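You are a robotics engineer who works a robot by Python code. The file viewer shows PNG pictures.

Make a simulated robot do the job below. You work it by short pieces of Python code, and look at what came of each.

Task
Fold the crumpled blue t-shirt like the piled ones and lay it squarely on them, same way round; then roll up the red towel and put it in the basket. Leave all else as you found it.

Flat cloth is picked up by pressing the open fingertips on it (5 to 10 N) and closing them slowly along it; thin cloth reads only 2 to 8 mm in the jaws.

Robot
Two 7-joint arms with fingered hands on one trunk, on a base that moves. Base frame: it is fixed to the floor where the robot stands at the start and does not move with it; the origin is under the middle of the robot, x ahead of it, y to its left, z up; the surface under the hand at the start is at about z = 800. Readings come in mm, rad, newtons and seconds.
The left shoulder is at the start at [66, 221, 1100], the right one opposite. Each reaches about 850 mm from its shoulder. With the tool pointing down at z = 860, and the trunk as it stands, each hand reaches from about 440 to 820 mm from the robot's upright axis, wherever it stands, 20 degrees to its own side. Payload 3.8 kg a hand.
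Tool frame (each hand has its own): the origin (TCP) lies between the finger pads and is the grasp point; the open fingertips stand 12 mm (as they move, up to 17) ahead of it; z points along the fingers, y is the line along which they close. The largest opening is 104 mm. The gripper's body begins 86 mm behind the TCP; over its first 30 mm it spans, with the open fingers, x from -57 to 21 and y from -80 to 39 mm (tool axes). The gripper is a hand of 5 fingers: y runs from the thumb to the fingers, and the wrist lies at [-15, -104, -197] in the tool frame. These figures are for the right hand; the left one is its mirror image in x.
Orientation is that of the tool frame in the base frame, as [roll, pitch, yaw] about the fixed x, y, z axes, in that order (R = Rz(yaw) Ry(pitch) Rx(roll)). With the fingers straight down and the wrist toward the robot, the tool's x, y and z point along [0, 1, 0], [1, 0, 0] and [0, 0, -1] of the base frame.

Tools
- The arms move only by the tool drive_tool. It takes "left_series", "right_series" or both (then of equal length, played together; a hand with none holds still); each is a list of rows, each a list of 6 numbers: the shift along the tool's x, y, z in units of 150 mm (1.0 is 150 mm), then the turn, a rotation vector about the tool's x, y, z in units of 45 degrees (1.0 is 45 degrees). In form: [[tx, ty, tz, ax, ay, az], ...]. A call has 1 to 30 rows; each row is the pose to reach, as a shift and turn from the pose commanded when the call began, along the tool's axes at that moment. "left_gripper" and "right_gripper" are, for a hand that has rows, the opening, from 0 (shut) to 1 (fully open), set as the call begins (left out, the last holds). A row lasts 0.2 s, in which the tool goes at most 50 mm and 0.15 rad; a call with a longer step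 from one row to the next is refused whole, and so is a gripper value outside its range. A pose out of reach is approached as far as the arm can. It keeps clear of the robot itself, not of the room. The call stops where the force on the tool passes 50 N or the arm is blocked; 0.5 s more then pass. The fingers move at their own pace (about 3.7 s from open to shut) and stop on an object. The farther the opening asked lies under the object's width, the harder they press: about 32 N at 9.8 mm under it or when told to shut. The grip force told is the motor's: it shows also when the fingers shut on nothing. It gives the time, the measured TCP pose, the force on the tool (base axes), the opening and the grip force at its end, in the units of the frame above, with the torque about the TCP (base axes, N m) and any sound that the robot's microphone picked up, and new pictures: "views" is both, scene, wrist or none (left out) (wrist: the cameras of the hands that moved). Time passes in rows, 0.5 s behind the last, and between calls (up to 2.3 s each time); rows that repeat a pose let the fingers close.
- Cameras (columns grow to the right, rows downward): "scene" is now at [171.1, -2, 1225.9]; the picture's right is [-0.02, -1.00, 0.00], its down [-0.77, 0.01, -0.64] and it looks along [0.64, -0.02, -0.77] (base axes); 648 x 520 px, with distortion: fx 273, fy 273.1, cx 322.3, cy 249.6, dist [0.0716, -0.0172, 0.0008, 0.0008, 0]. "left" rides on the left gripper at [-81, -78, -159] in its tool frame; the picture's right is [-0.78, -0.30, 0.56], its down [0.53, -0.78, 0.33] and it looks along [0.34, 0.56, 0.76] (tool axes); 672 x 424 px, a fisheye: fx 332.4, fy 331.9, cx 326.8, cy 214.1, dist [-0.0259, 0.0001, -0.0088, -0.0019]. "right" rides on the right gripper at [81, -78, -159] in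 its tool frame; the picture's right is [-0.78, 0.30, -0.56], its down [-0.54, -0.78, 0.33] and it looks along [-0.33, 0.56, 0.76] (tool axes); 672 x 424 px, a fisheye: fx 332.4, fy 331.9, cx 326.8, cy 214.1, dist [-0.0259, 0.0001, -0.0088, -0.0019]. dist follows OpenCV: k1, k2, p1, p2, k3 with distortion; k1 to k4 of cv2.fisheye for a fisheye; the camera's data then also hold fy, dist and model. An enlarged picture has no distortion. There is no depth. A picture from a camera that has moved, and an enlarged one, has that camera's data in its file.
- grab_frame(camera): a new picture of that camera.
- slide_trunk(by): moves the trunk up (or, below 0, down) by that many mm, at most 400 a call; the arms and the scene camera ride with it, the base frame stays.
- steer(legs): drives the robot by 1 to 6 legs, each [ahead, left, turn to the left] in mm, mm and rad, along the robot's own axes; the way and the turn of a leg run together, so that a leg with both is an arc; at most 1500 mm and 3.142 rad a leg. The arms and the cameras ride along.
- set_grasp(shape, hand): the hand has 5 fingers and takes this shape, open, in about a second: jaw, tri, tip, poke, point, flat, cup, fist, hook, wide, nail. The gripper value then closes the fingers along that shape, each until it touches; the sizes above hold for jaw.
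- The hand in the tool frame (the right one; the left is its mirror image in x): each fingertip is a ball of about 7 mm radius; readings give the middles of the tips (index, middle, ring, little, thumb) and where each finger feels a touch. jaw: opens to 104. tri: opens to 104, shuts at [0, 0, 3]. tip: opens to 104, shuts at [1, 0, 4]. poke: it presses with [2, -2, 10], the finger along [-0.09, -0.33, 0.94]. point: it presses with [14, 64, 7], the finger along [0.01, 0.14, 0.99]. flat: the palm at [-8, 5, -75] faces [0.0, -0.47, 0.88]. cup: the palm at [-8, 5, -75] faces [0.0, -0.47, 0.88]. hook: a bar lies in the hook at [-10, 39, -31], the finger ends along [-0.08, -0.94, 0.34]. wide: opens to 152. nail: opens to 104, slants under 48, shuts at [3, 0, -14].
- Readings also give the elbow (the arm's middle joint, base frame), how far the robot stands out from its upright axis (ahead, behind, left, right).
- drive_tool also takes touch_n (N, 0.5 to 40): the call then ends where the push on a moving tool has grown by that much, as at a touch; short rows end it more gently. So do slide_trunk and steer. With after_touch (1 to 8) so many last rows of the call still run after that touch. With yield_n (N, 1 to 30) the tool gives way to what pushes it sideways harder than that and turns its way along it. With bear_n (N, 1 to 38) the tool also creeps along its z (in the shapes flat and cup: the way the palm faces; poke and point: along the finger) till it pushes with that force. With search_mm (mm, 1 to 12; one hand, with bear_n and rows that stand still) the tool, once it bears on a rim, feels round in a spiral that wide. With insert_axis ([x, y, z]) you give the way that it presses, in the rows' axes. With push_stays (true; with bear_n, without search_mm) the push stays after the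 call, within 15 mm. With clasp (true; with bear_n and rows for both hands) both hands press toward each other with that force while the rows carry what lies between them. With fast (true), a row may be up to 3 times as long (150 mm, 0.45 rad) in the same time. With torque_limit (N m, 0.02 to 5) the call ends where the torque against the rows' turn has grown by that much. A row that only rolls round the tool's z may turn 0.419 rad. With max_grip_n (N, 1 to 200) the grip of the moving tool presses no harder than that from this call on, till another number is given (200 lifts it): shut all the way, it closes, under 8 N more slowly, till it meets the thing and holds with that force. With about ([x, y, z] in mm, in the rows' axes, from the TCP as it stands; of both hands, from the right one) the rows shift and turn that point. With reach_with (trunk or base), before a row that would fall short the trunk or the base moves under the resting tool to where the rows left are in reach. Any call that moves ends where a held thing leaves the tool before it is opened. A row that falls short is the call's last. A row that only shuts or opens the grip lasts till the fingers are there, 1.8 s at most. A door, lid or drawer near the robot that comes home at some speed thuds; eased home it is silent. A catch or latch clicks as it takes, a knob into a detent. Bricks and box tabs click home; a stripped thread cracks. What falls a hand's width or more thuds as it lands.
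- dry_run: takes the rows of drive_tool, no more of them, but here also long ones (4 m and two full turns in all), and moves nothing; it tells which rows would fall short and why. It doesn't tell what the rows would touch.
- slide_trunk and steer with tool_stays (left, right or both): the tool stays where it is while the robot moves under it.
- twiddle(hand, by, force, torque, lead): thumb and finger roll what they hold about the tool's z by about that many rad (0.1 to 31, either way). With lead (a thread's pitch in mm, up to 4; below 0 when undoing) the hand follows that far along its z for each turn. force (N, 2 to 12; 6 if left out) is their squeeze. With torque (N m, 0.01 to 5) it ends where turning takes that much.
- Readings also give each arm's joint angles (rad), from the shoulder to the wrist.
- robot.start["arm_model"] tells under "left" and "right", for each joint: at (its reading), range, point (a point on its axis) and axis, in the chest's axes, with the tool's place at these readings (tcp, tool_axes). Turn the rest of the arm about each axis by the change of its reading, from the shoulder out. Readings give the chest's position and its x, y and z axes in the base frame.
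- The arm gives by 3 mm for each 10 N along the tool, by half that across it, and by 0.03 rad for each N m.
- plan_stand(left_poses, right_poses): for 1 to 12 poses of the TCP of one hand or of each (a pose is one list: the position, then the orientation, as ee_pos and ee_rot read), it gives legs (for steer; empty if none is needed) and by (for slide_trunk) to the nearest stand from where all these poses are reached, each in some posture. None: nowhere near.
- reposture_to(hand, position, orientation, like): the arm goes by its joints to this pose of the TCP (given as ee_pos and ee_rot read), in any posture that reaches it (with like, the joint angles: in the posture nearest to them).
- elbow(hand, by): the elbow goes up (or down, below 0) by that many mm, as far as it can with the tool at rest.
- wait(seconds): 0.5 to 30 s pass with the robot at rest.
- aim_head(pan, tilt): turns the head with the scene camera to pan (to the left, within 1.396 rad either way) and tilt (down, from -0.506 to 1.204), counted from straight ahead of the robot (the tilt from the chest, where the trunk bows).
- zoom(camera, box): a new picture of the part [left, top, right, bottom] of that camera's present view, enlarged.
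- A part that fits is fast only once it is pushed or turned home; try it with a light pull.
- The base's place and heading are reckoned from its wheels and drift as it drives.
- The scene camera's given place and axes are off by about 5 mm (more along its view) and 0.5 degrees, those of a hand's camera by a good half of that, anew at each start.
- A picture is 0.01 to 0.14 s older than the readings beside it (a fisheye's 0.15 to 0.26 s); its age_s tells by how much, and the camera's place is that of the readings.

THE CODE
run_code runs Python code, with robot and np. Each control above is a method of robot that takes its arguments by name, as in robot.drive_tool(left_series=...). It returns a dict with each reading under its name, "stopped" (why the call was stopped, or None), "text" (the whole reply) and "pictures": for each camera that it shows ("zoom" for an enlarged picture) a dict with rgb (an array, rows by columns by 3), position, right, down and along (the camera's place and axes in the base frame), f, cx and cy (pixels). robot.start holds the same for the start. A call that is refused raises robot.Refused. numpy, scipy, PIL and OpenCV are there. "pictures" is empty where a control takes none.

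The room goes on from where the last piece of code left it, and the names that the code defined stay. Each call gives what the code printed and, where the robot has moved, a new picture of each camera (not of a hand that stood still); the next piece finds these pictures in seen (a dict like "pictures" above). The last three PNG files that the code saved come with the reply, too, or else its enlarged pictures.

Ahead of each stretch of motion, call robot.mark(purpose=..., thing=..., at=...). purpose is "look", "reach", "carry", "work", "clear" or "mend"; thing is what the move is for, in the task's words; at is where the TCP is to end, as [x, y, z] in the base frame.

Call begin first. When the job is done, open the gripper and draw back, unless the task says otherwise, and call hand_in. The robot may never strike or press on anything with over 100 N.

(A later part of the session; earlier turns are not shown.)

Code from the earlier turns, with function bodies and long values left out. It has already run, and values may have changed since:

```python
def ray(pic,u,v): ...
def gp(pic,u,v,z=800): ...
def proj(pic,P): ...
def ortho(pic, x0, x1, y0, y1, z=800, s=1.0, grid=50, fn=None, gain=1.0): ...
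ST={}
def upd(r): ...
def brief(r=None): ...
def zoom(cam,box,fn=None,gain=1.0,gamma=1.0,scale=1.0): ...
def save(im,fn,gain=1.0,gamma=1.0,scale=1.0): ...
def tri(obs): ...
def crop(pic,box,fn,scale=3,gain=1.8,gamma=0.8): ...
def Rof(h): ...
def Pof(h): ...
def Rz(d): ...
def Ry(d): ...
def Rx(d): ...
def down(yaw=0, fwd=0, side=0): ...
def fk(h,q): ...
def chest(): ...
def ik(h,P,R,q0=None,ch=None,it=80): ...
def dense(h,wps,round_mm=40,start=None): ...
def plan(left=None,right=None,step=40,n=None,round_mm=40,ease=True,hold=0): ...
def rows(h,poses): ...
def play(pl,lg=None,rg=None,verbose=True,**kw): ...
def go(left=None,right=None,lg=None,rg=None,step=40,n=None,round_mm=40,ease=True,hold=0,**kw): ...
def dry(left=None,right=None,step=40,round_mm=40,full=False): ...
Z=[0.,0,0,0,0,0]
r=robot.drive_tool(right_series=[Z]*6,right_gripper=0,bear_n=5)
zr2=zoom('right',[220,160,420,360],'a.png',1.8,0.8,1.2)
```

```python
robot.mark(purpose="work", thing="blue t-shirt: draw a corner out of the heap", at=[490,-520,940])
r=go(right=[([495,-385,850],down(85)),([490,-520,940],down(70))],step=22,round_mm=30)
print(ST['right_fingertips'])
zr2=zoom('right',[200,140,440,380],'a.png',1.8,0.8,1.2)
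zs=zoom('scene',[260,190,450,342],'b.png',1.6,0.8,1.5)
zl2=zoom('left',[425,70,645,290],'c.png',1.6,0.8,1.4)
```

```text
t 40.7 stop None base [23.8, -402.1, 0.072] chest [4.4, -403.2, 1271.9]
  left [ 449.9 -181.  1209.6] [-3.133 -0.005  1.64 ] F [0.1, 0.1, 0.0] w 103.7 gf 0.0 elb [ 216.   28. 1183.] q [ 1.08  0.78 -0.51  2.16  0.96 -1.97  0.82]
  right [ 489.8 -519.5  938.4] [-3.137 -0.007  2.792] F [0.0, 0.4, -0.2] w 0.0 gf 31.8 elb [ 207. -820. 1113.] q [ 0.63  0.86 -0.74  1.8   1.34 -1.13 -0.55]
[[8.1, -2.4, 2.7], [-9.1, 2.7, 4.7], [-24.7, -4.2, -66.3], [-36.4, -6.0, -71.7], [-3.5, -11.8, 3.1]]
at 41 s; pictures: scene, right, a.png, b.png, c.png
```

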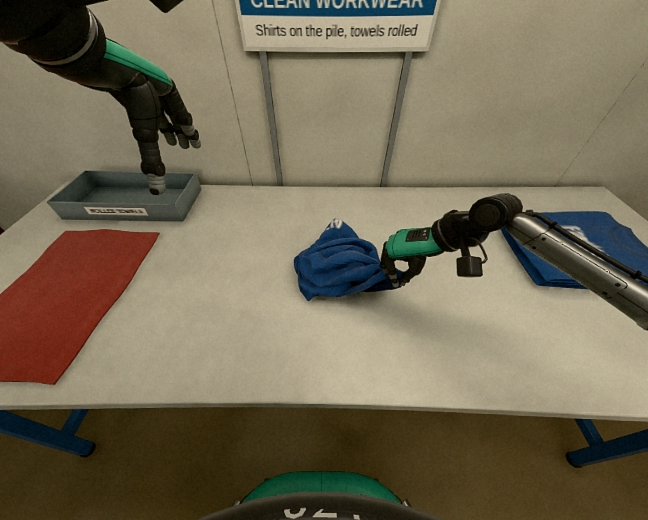

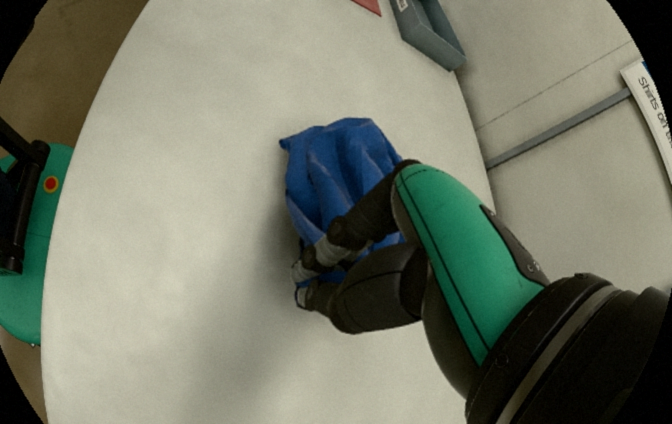

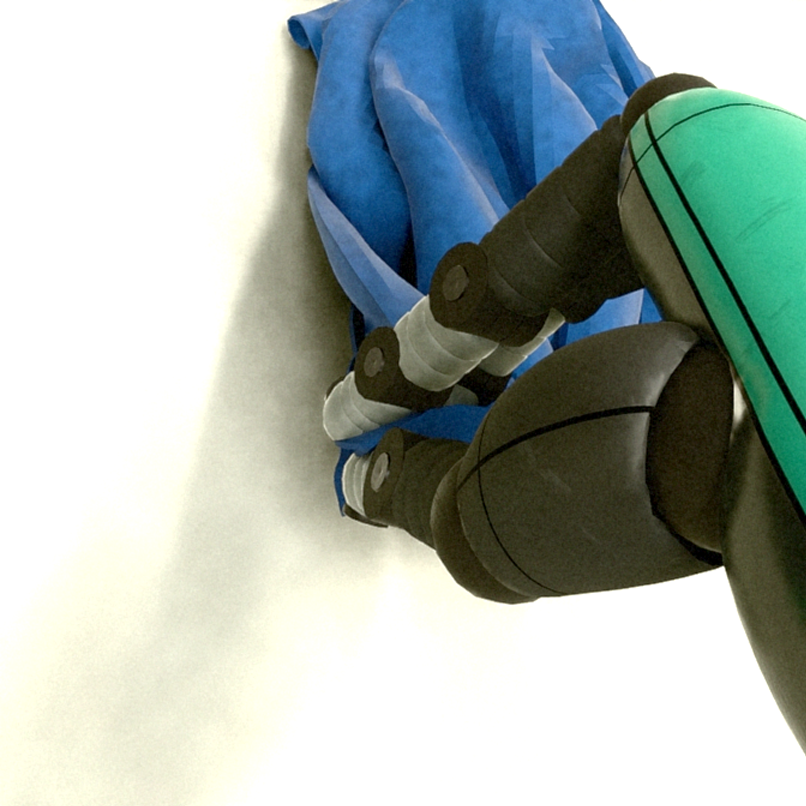

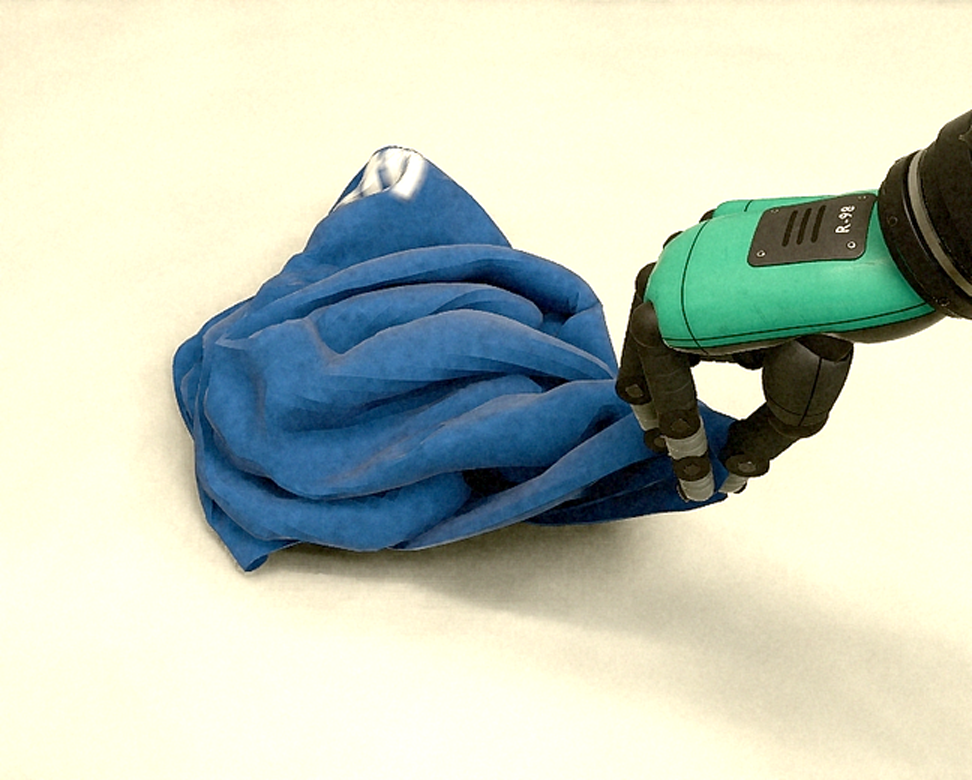

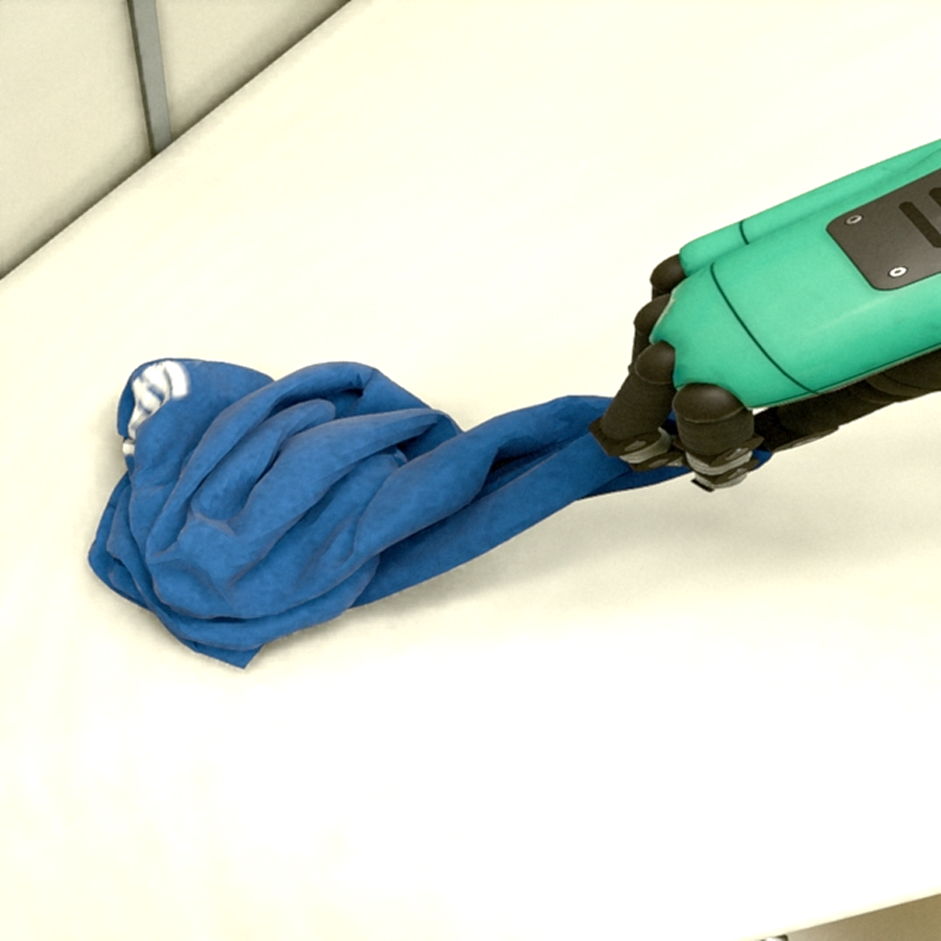

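```python
robot.mark(purpose="reach", thing="second corner of the blue t-shirt", at=[520,-315,812])
r=robot.set_grasp(shape='tri',hand='left'); upd(r)
dry(left=[([500,-290,960],down(-60)),([512,-312,870],down(-80))])
r=go(left=[([495,-280,960],down(-60)),([508,-308,872],down(-80))],lg=0.5)
zl2=zoom('left',[250,170,470,390],'a.png',1.8,0.8,1.2)
ortho(zl2,440,640,-420,-220,z=808,s=4,grid=20,gain=2.0,fn='b.png')
zs=zoom('scene',[270,240,370,320],'c.png',1.8,0.8,1.3)
```

```text
dry 15 rows: every row is in reach
left fingertips at the last pose, as now bent (base frame): [[514.0, -371.0, 867.0], [531.0, -369.0, 866.0], [535.0, -301.0, 924.0], [547.0, -297.0, 929.0], [502.0, -253.0, 868.0]]
t 45.4 stop None base [23.8, -402.1, 0.072] chest [4.7, -403.4, 1272.6]
  left [ 508.4 -308.5  871.8] [3.138e+00 2.000e-03 1.760e-01] F [0.2, 0.6, 0.2] w 50.9 gf 0.1 elb [ 211.  -53. 1080.] q [ 0.75  0.48 -0.86  1.37  1.32 -1.19 -0.95]
  right [ 490.1 -519.6  938.1] [-3.137 -0.007  2.792] F [0.3, 0.2, -0.1] w 0.0 gf 31.8 elb [ 207. -820. 1114.] q [ 0.63  0.86 -0.74  1.8   1.34 -1.13 -0.56]
at 45 s; pictures: scene, left, a.png, b.png, c.png
```

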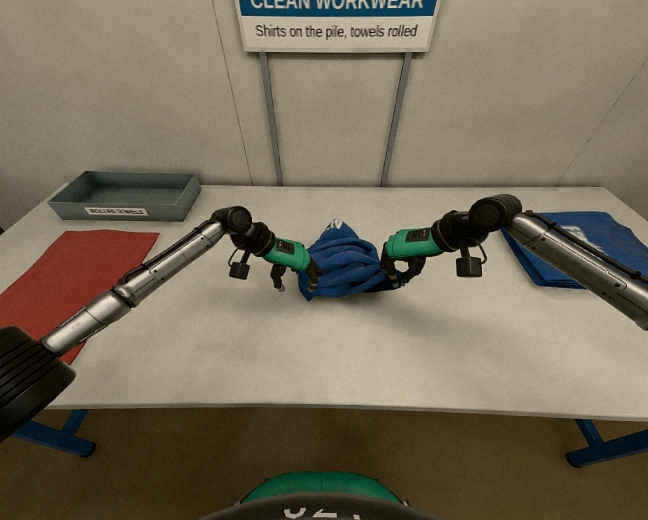

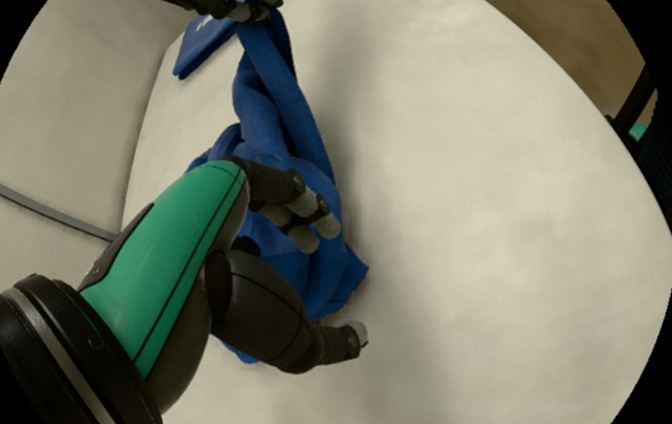

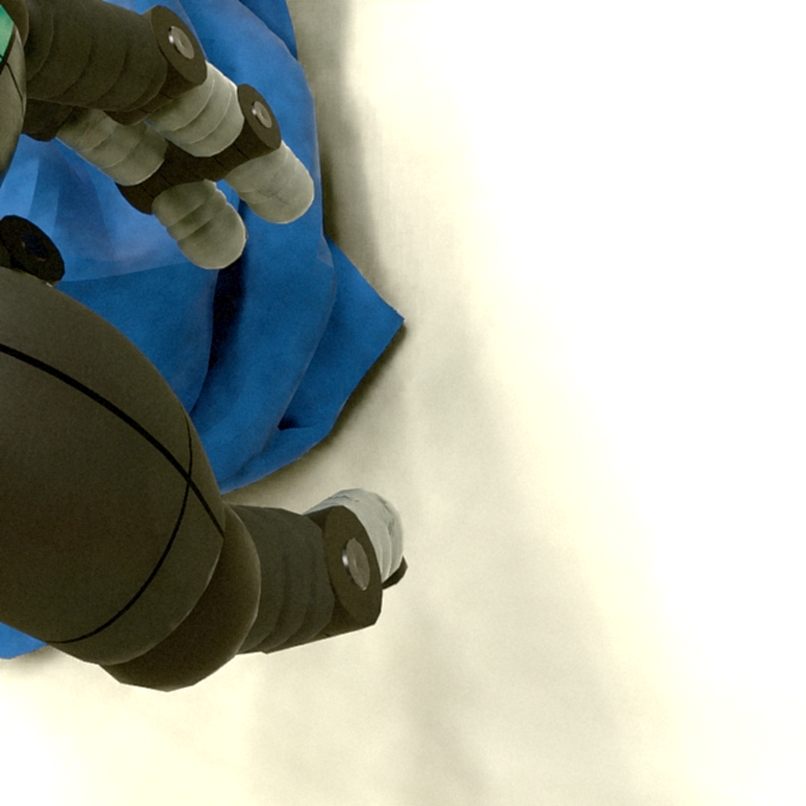

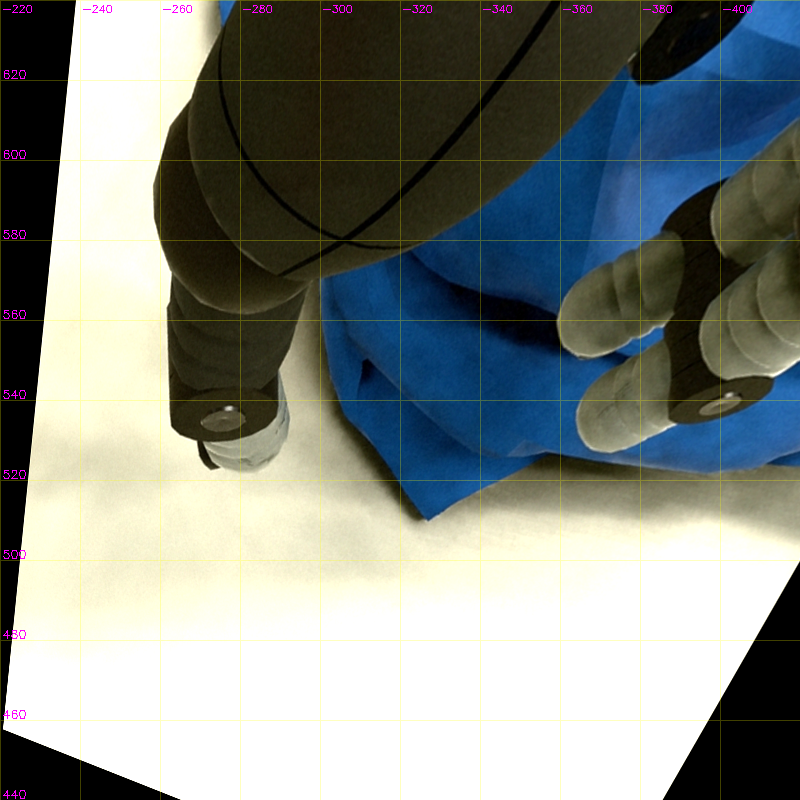

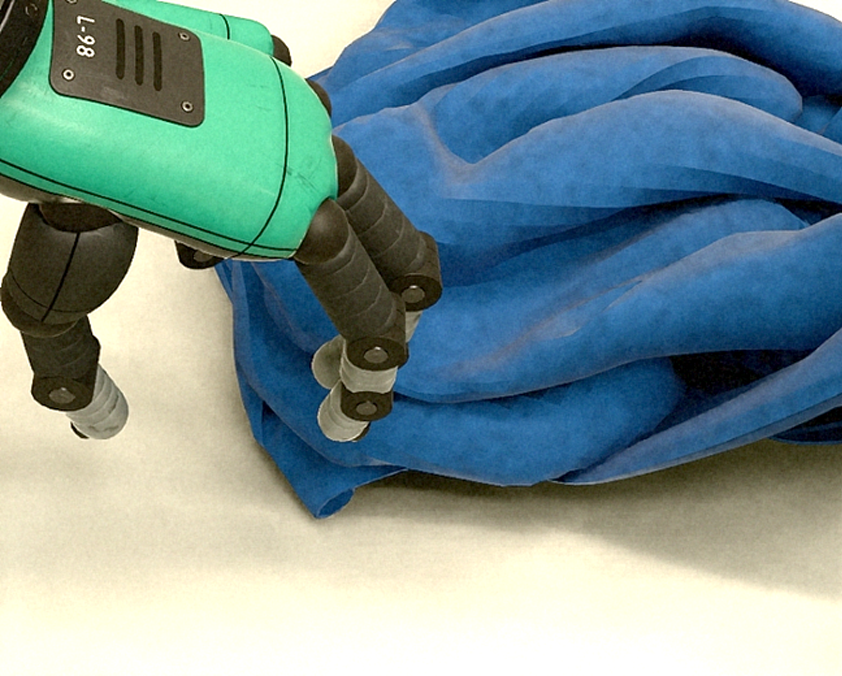

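```python
robot.mark(purpose="work", thing="blue t-shirt: draw a corner out of the heap", at=[550,-570,1070])
r=go(right=[([550,-570,1070],down(60,15))],step=22)
zl2=zoom('left',[230,130,490,390],'a.png',1.8,0.8,1.2)
ortho(zl2,440,640,-440,-240,z=808,s=4,grid=20,gain=2.0,fn='b.png')
zs=zoom('scene',[270,190,440,326],'c.png',1.8,0.8,1.5)
```

```text
t 47.6 stop None base [23.8, -402.1, 0.072] chest [4.9, -403.3, 1271.6]
  left [ 508.4 -308.4  872.1] [3.138 0.    0.178] F [0.2, 0.4, 0.3] w 50.9 gf 0.1 elb [ 211.  -52. 1079.] q [ 0.75  0.48 -0.86  1.38  1.32 -1.19 -0.95]
  right [ 550.2 -570.  1070.3] [2.881e+00 2.000e-03 2.621e+00] F [0.1, 0.4, -0.2] w 0.0 gf 32.1 elb [ 201. -848. 1149.] q [ 0.69  0.99 -0.5   1.78  1.61 -1.08 -0.56]
at 48 s; pictures: scene, right, a.png, b.png, c.png
```

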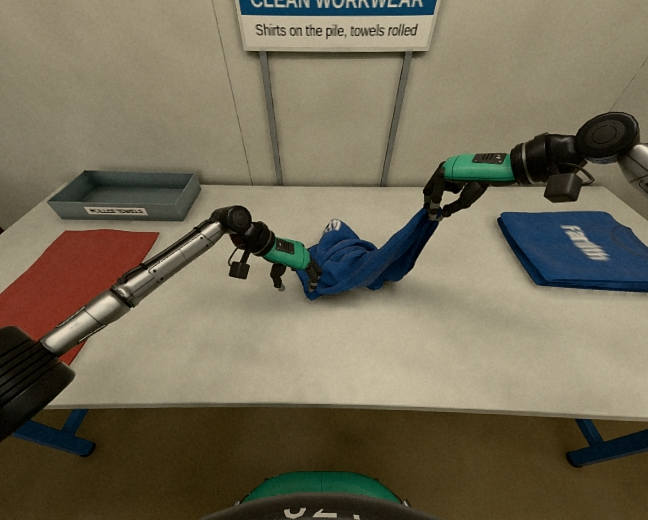

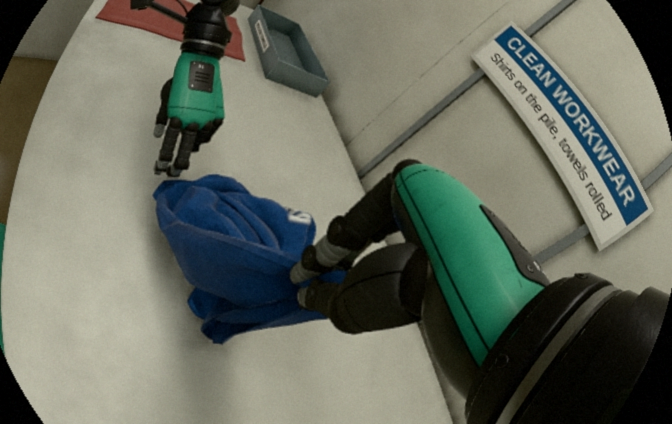

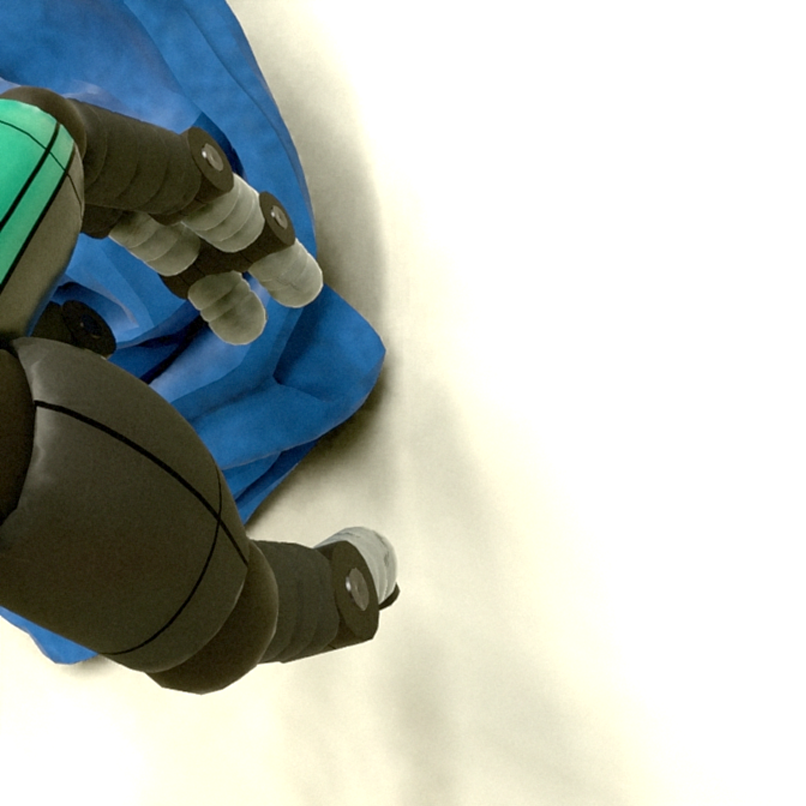

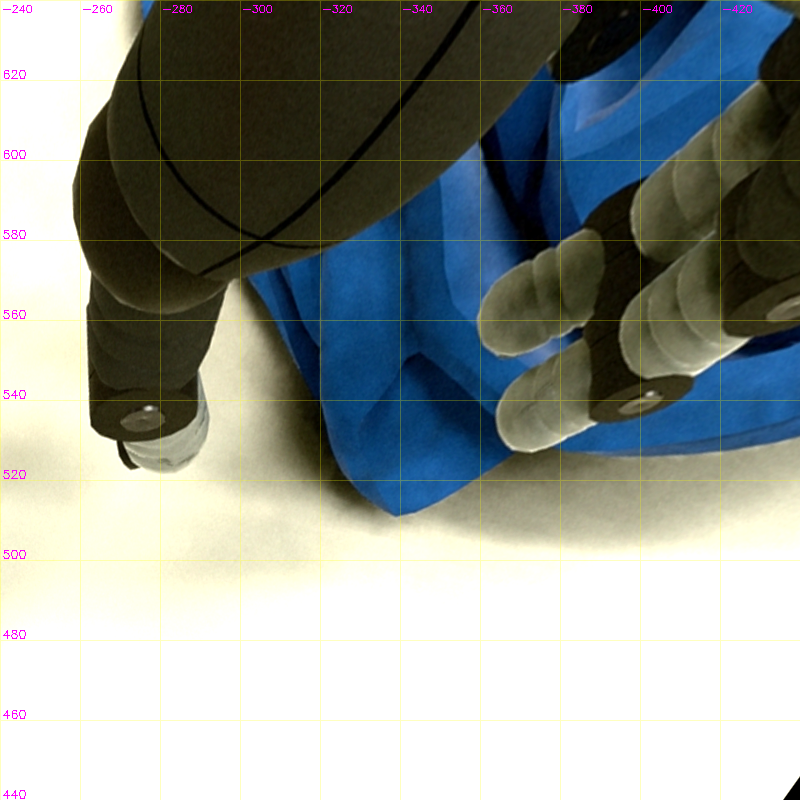

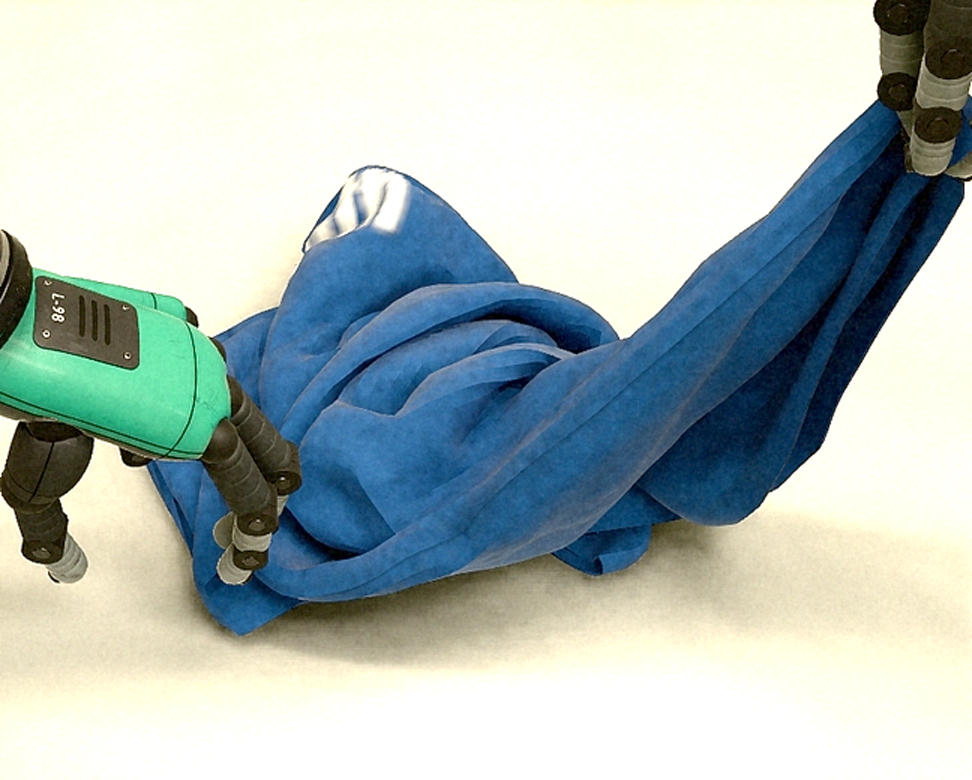

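```python
zs=zoom('scene',[295,255,385,327],'a.png',2.4,0.8,1.6)
zs2=zoom('scene',[360,200,460,300],'b.png',2.6,0.7,1.6)
zr=zoom('right',[140,165,330,355],'c.png',2.2,0.8,1.5)
```

```text
at 48 s; pictures: a.png, b.png, c.png
```

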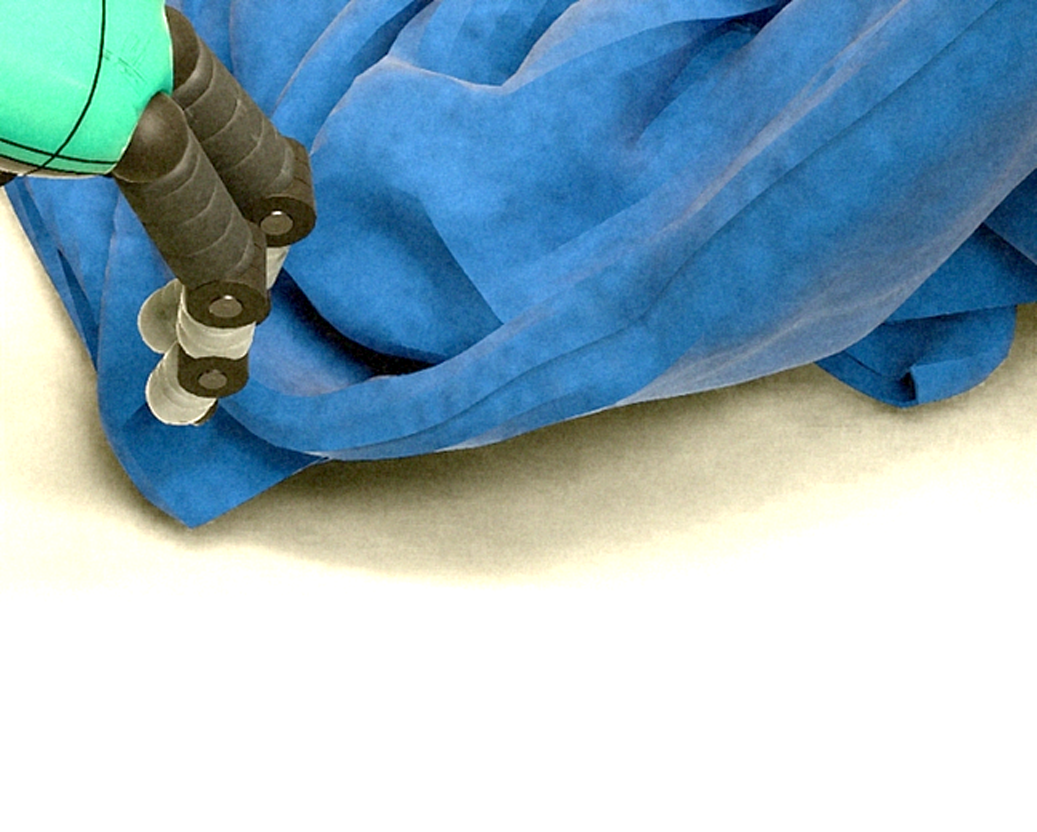

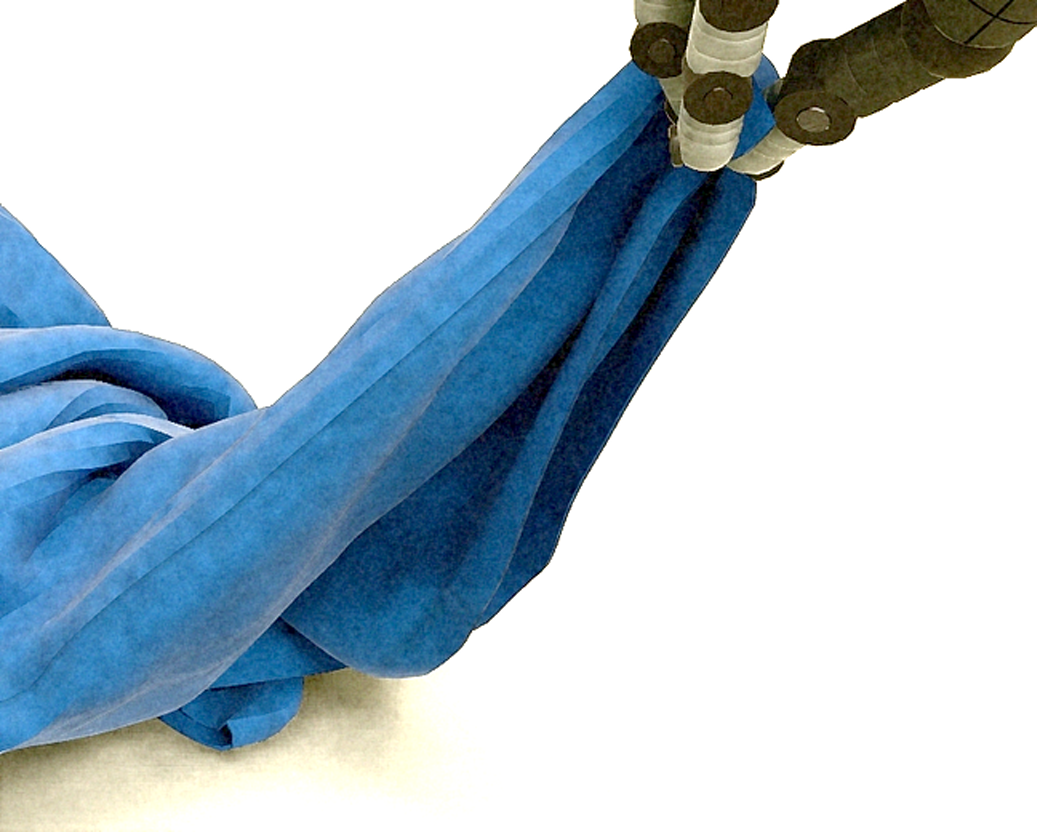

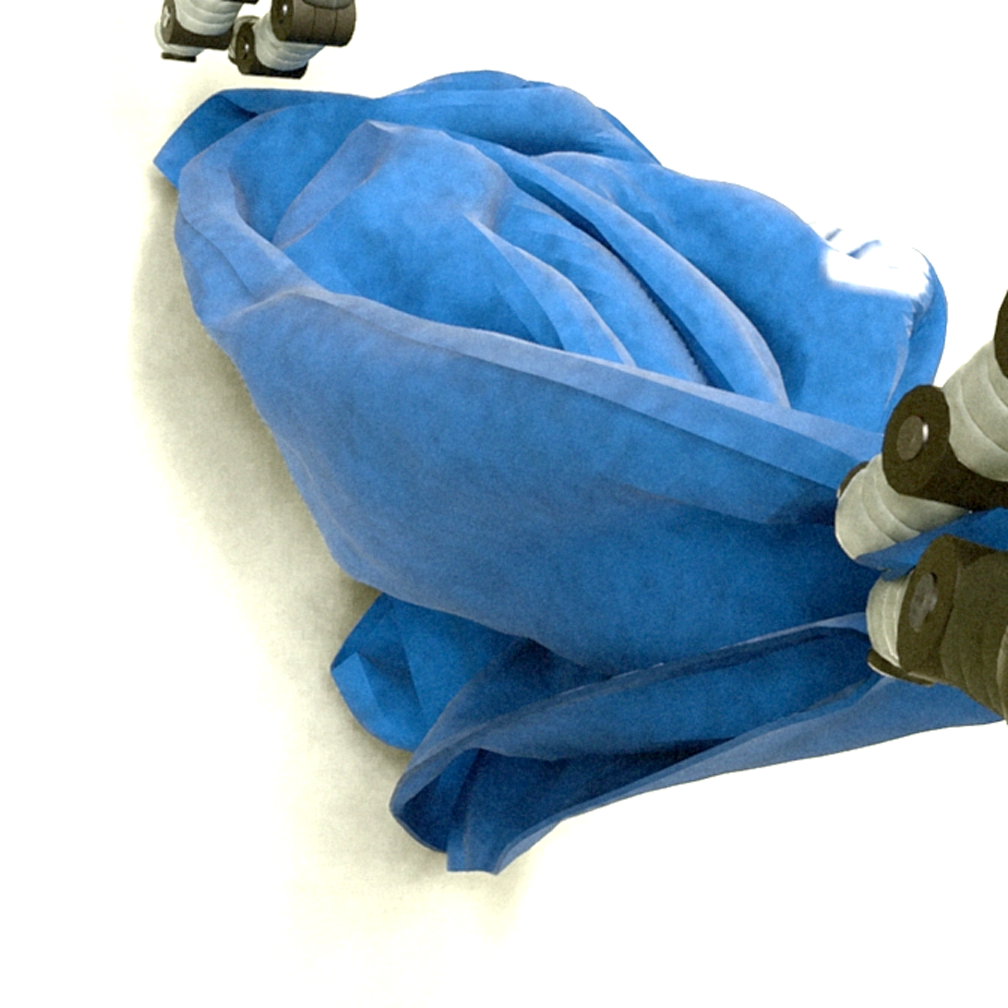

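```python
robot.mark(purpose="work", thing="blue t-shirt: lift by a hem corner", at=[580,-570,1260])
dry(right=[([580,-570,1260],down(50,40))])
r=go(right=[([580,-570,1260],down(50,40))],step=25)
zs=zoom('scene',[290,90,500,310],'a.png',2.2,0.75,1.8)
zl=zoom('left',[150,0,450,300],'b.png',2.2,0.8,1.5)
```

```text
dry 7 rows: every row is in reach
right fingertips at the last pose, as now bent (base frame): [[572.0, -565.0, 1257.0], [589.0, -571.0, 1258.0], [568.0, -621.0, 1308.0], [575.0, -632.0, 1311.0], [577.0, -576.0, 1250.0]]
t 50.7 stop None base [23.8, -402.1, 0.072] chest [4.6, -403.2, 1272.7]
  left [ 508.4 -308.5  871.9] [3.138 0.    0.178] F [0.1, 0.7, -0.1] w 50.9 gf 0.1 elb [ 211.  -53. 1080.] q [ 0.75  0.48 -0.86  1.37  1.32 -1.19 -0.95]
  right [ 579.  -569.8 1260. ] [2.447 0.    2.442] F [0.3, -0.1, -1.0] w 0.0 gf 32.0 elb [ 204. -855. 1169.] q [ 0.76  1.01 -0.27  1.86  1.69 -0.88 -0.36]
at 52 s; pictures: scene, right, a.png, b.png
```

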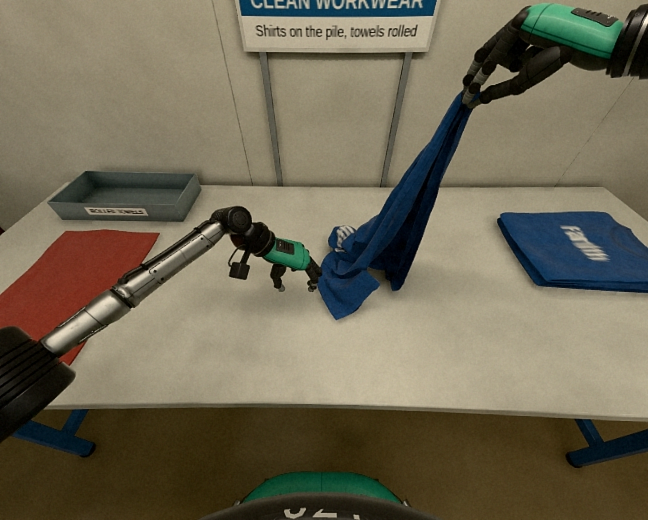

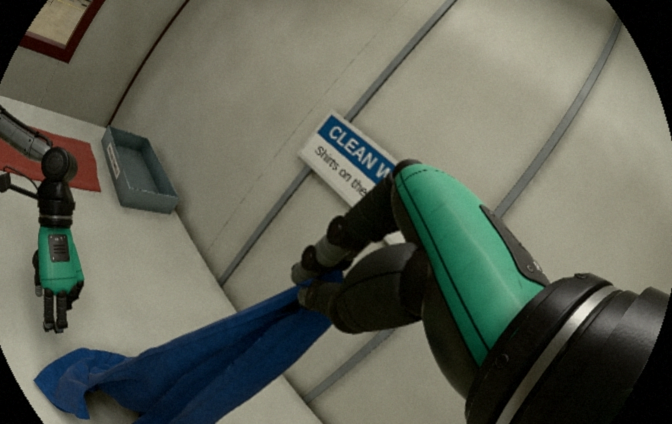

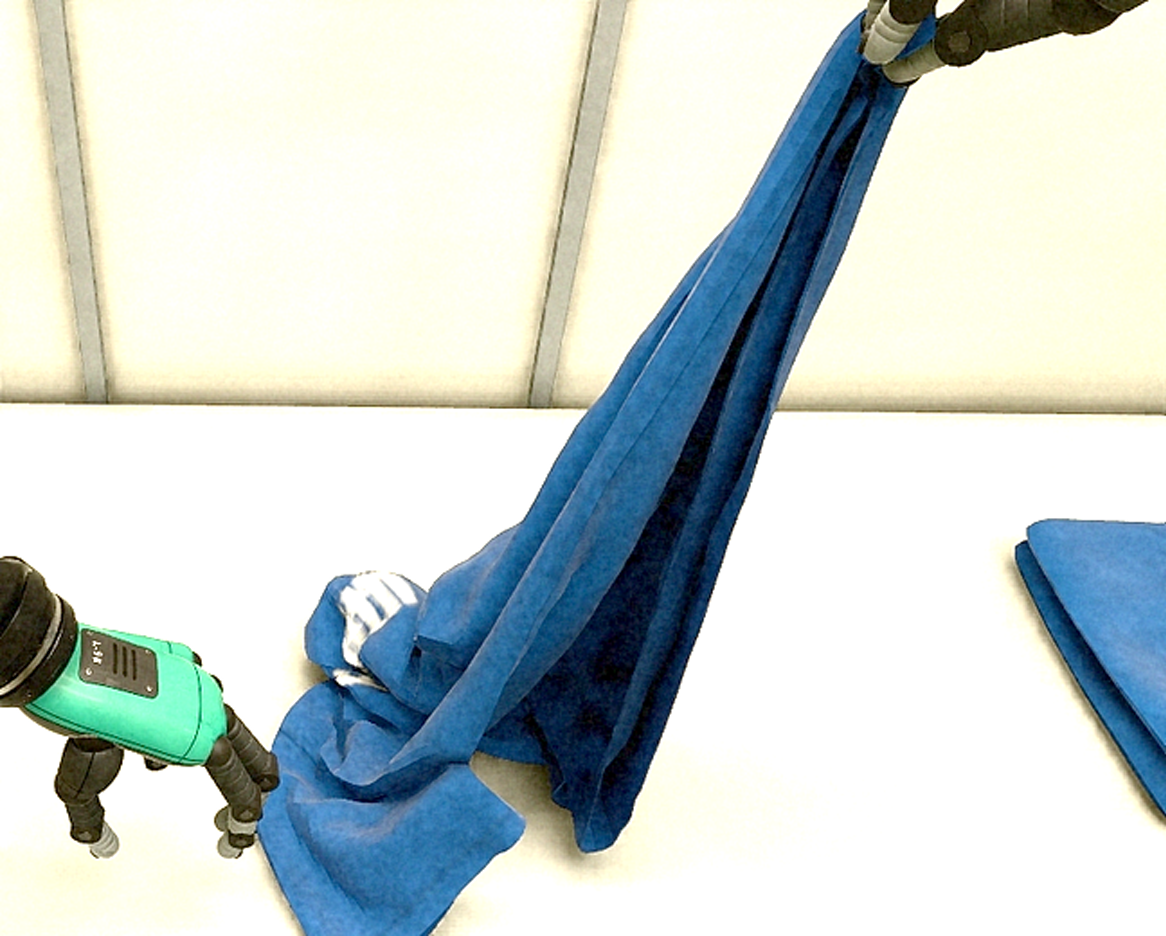

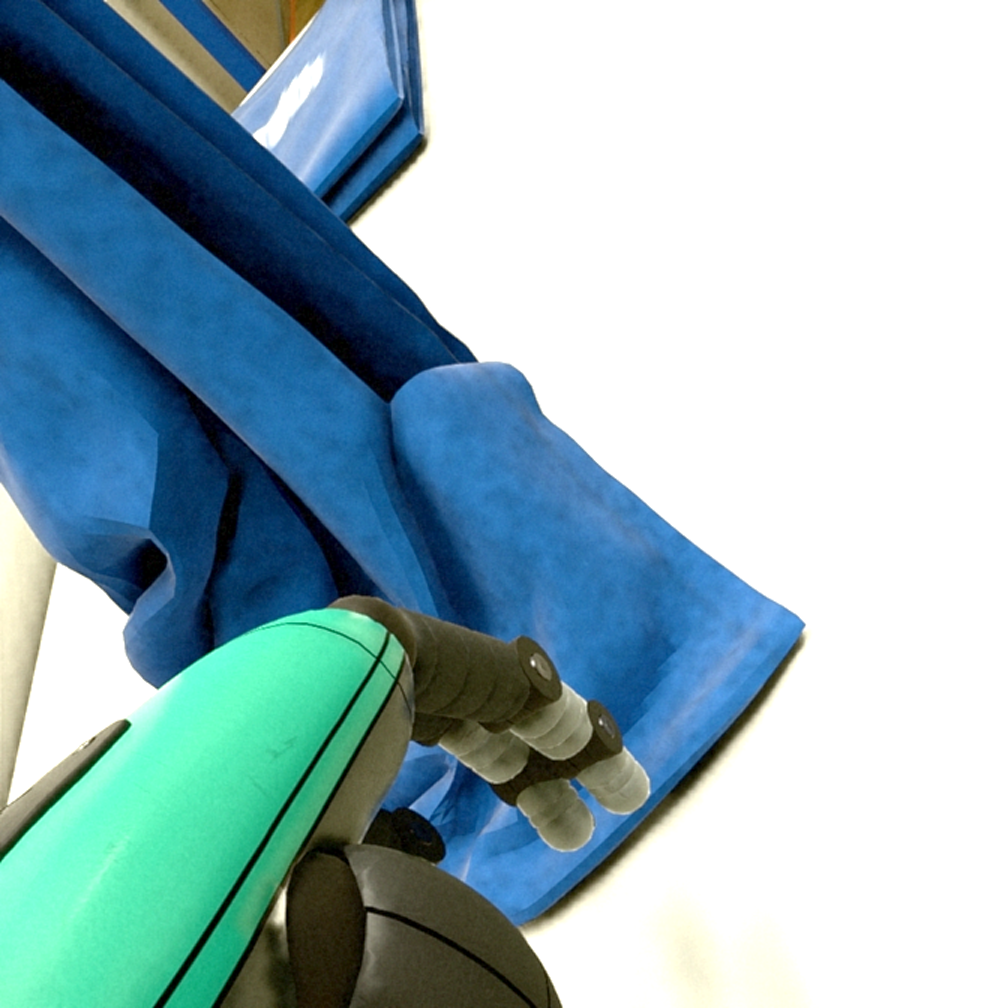

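```python
zs=zoom('scene',[355,235,435,300],'a.png',3.0,0.7,1.6)
zr=zoom('right',[20,280,260,424],'b.png',2.6,0.75,1.6)
print(gp(zs,0,0,800))
```

```text
[ 804.72528264 -452.47476755  800.        ]
at 52 s; pictures: a.png, b.png
```

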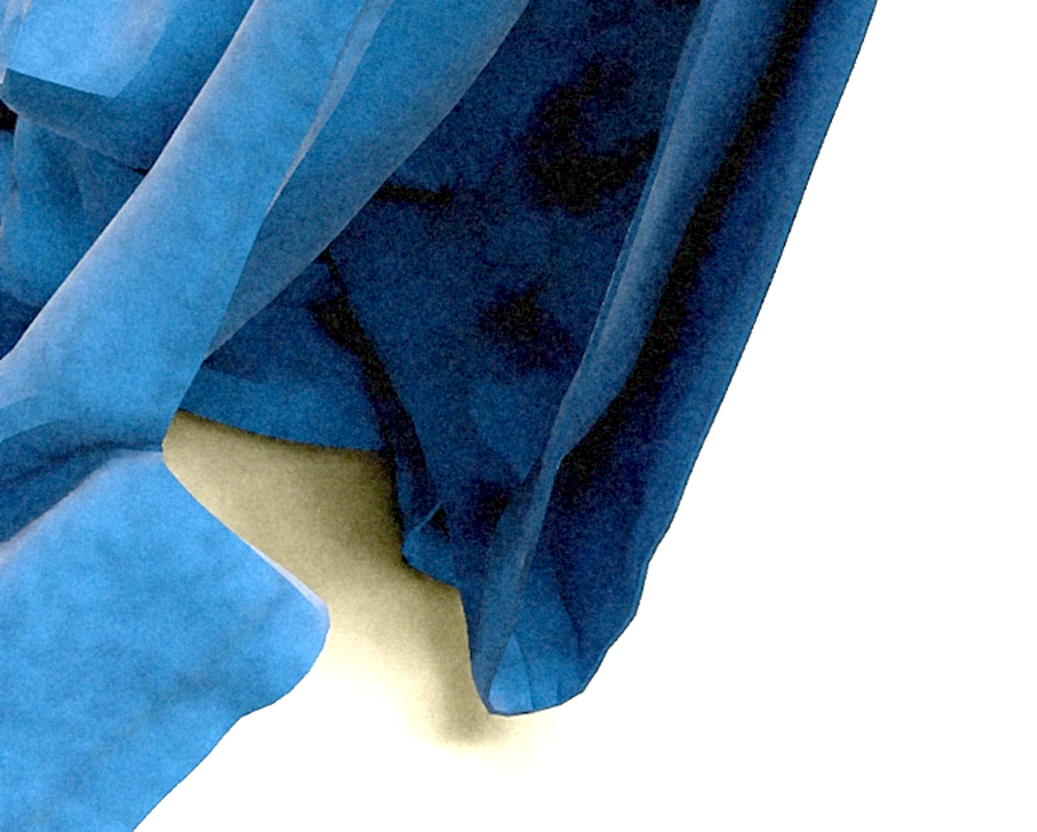

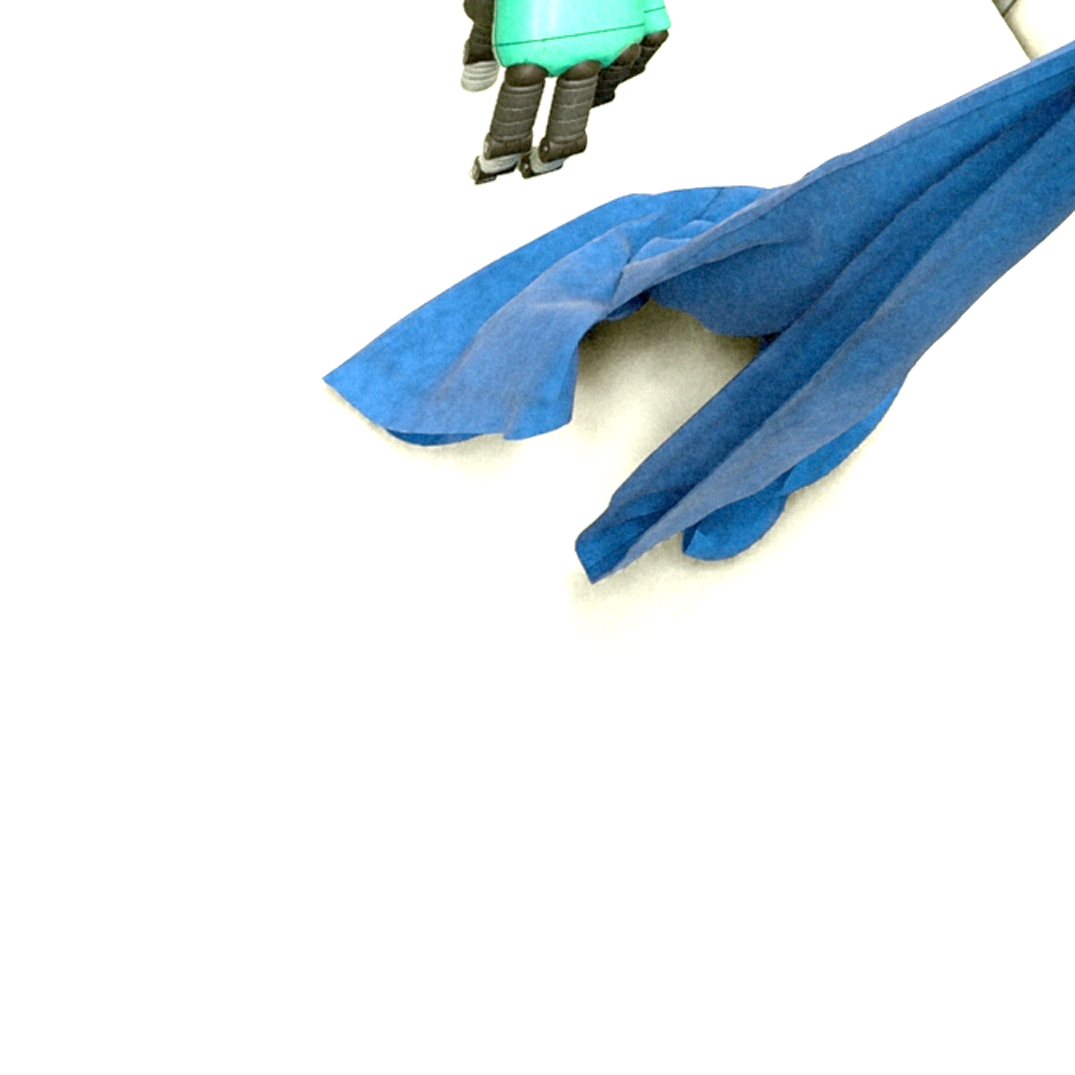

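```python
print('C',tri([(zs,520/1.6,714/1.6),(zr,585/1.6,570/1.6)]))
print('sleeve low corner',tri([(zs,328/1.6,625/1.6),(zr,565/1.6,425/1.6)]))
print('armpit',tri([(zs,163/1.6,450/1.6),(zr,582/1.6,335/1.6)]))
print('seam on table',gp(zs,405/1.6,555/1.6,802),gp(zs,385/1.6,450/1.6,802),gp(zs,180/1.6,410/1.6,802))
print('sleeve tip',gp(zr,323/1.6,378/1.6,802))
def ori(z,y):
    z=np.array(z,float); z/=np.linalg.norm(z); y=np.array(y,float); y-=z*(y@z); y/=np.linalg.norm(y)
    return np.stack([np.cross(y,z),y,z],1)
for az in (0,15,30):
  for tl in (45,60):
    R=down(-90+az,0,tl); print(az,tl,R[:,2].round(2),R[:,1].round(2))
    q,e1,e2,pts=ik('left',[545,-540,870],R); print('  ',q.round(2),round(e1,1),round(e2,3),pts[3].round(),pts[5].round())
```

```text
C (array([ 544. , -547.7,  850.8]), array([2.6, 2.6]))
sleeve low corner (array([ 525.8, -500.7,  900.2]), array([0.7, 0.7]))
armpit (array([ 528.9, -471.5,  934.3]), array([7.7, 7.7]))
seam on table [ 625.22936392 -539.14395961  802.        ] [ 655.64986395 -537.47697258  802.        ] [ 664.55100962 -491.7053659   802.        ]
sleeve tip [ 468.36348434 -398.35177767  802.        ]
0 45 [ 0.71  0.   -0.71] [ 0. -1.  0.]
   [ 0.67  0.06 -1.13  1.31  0.39 -0.62 -0.78] 0.1 0.0 [ 214. -177. 1044.] [ 416. -436. 1020.]
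0 60 [ 0.87  0.   -0.5 ] [ 0. -1.  0.]
   [ 0.49  0.04 -1.04  1.34 -0.02 -0.43 -0.77] 0.0 0.0 [ 171. -185. 1015.] [ 382. -436.  982.]
15 45 [ 0.68  0.18 -0.71] [ 0.26 -0.97  0.  ]
   [ 0.63 -0.03 -1.13  1.29 -0.03 -0.75 -0.34] 0.0 0.0 [ 205. -203. 1038.] [ 394. -472. 1020.]
15 60 [ 0.84  0.22 -0.5 ] [ 0.26 -0.97  0.  ]
   [ 0.47 -0.07 -1.07  1.28 -0.52 -0.63 -0.27] 0.0 0.0 [ 165. -218. 1015.] [ 360. -481.  982.]
30 45 [ 0.61  0.35 -0.71] [ 0.5  -0.87  0.  ]
   [ 0.65 -0.14 -1.18  1.19 -0.28 -0.93  0.01] 0.0 0.0 [ 207. -236. 1045.] [ 381. -514. 1020.]
30 60 [ 0.75  0.43 -0.5 ] [ 0.5  -0.87  0.  ]
   [ 0.56 -0.19 -1.2   1.11 -0.68 -0.91  0.1 ] 0.0 0.0 [ 184. -252. 1033.] [ 351. -531.  982.]
at 52 s; pictures: none, as the robot has not moved
```

```python
robot.mark(purpose="reach", thing="second hem corner of the blue t-shirt", at=[562,-549,858])
RL=down(-87,0,52)
w=[([430,-370,915],down(-85,0,25)),([425,-520,935],down(-87,0,48)),([497,-552,905],RL)]
dry(left=w)
r=go(left=w,lg=0.7,step=35)
zl=zoom('left',[230,130,490,390],'a.png',2.2,0.75,1.4)
zs=zoom('scene',[335,235,445,335],'b.png',2.6,0.7,1.5)
print(ST['left_fingertips'])
```

```text
dry 12 rows: every row is in reach
left fingertips at the last pose, as now bent (base frame): [[495.0, -585.0, 895.0], [506.0, -584.0, 909.0], [468.0, -546.0, 958.0], [469.0, -545.0, 971.0], [497.0, -518.0, 903.0]]
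t 54.7 stop None base [23.8, -402.1, 0.072] chest [4.7, -403.4, 1272.7]
  left [ 495.6 -551.9  904.2] [-3.128 -0.907  0.042] F [-0.5, 0.4, 0.5] w 72.6 gf 0.1 elb [ 185. -168. 1024.] q [ 0.56  0.1  -1.18  1.58 -0.   -0.75 -0.53]
  right [ 579.  -570.1 1259.5] [2.445 0.    2.441] F [0.3, 0.2, -0.9] w 0.0 gf 31.3 elb [ 204. -855. 1169.] q [ 0.75  1.01 -0.27  1.86  1.69 -0.88 -0.36]
[[-9.4, 42.8, 3.9], [8.6, 43.1, 3.9], [25.5, -7.0, -55.6], [36.1, -7.3, -62.3], [0.0, -44.7, 3.0]]
at 55 s; pictures: scene, left, a.png, b.png
```

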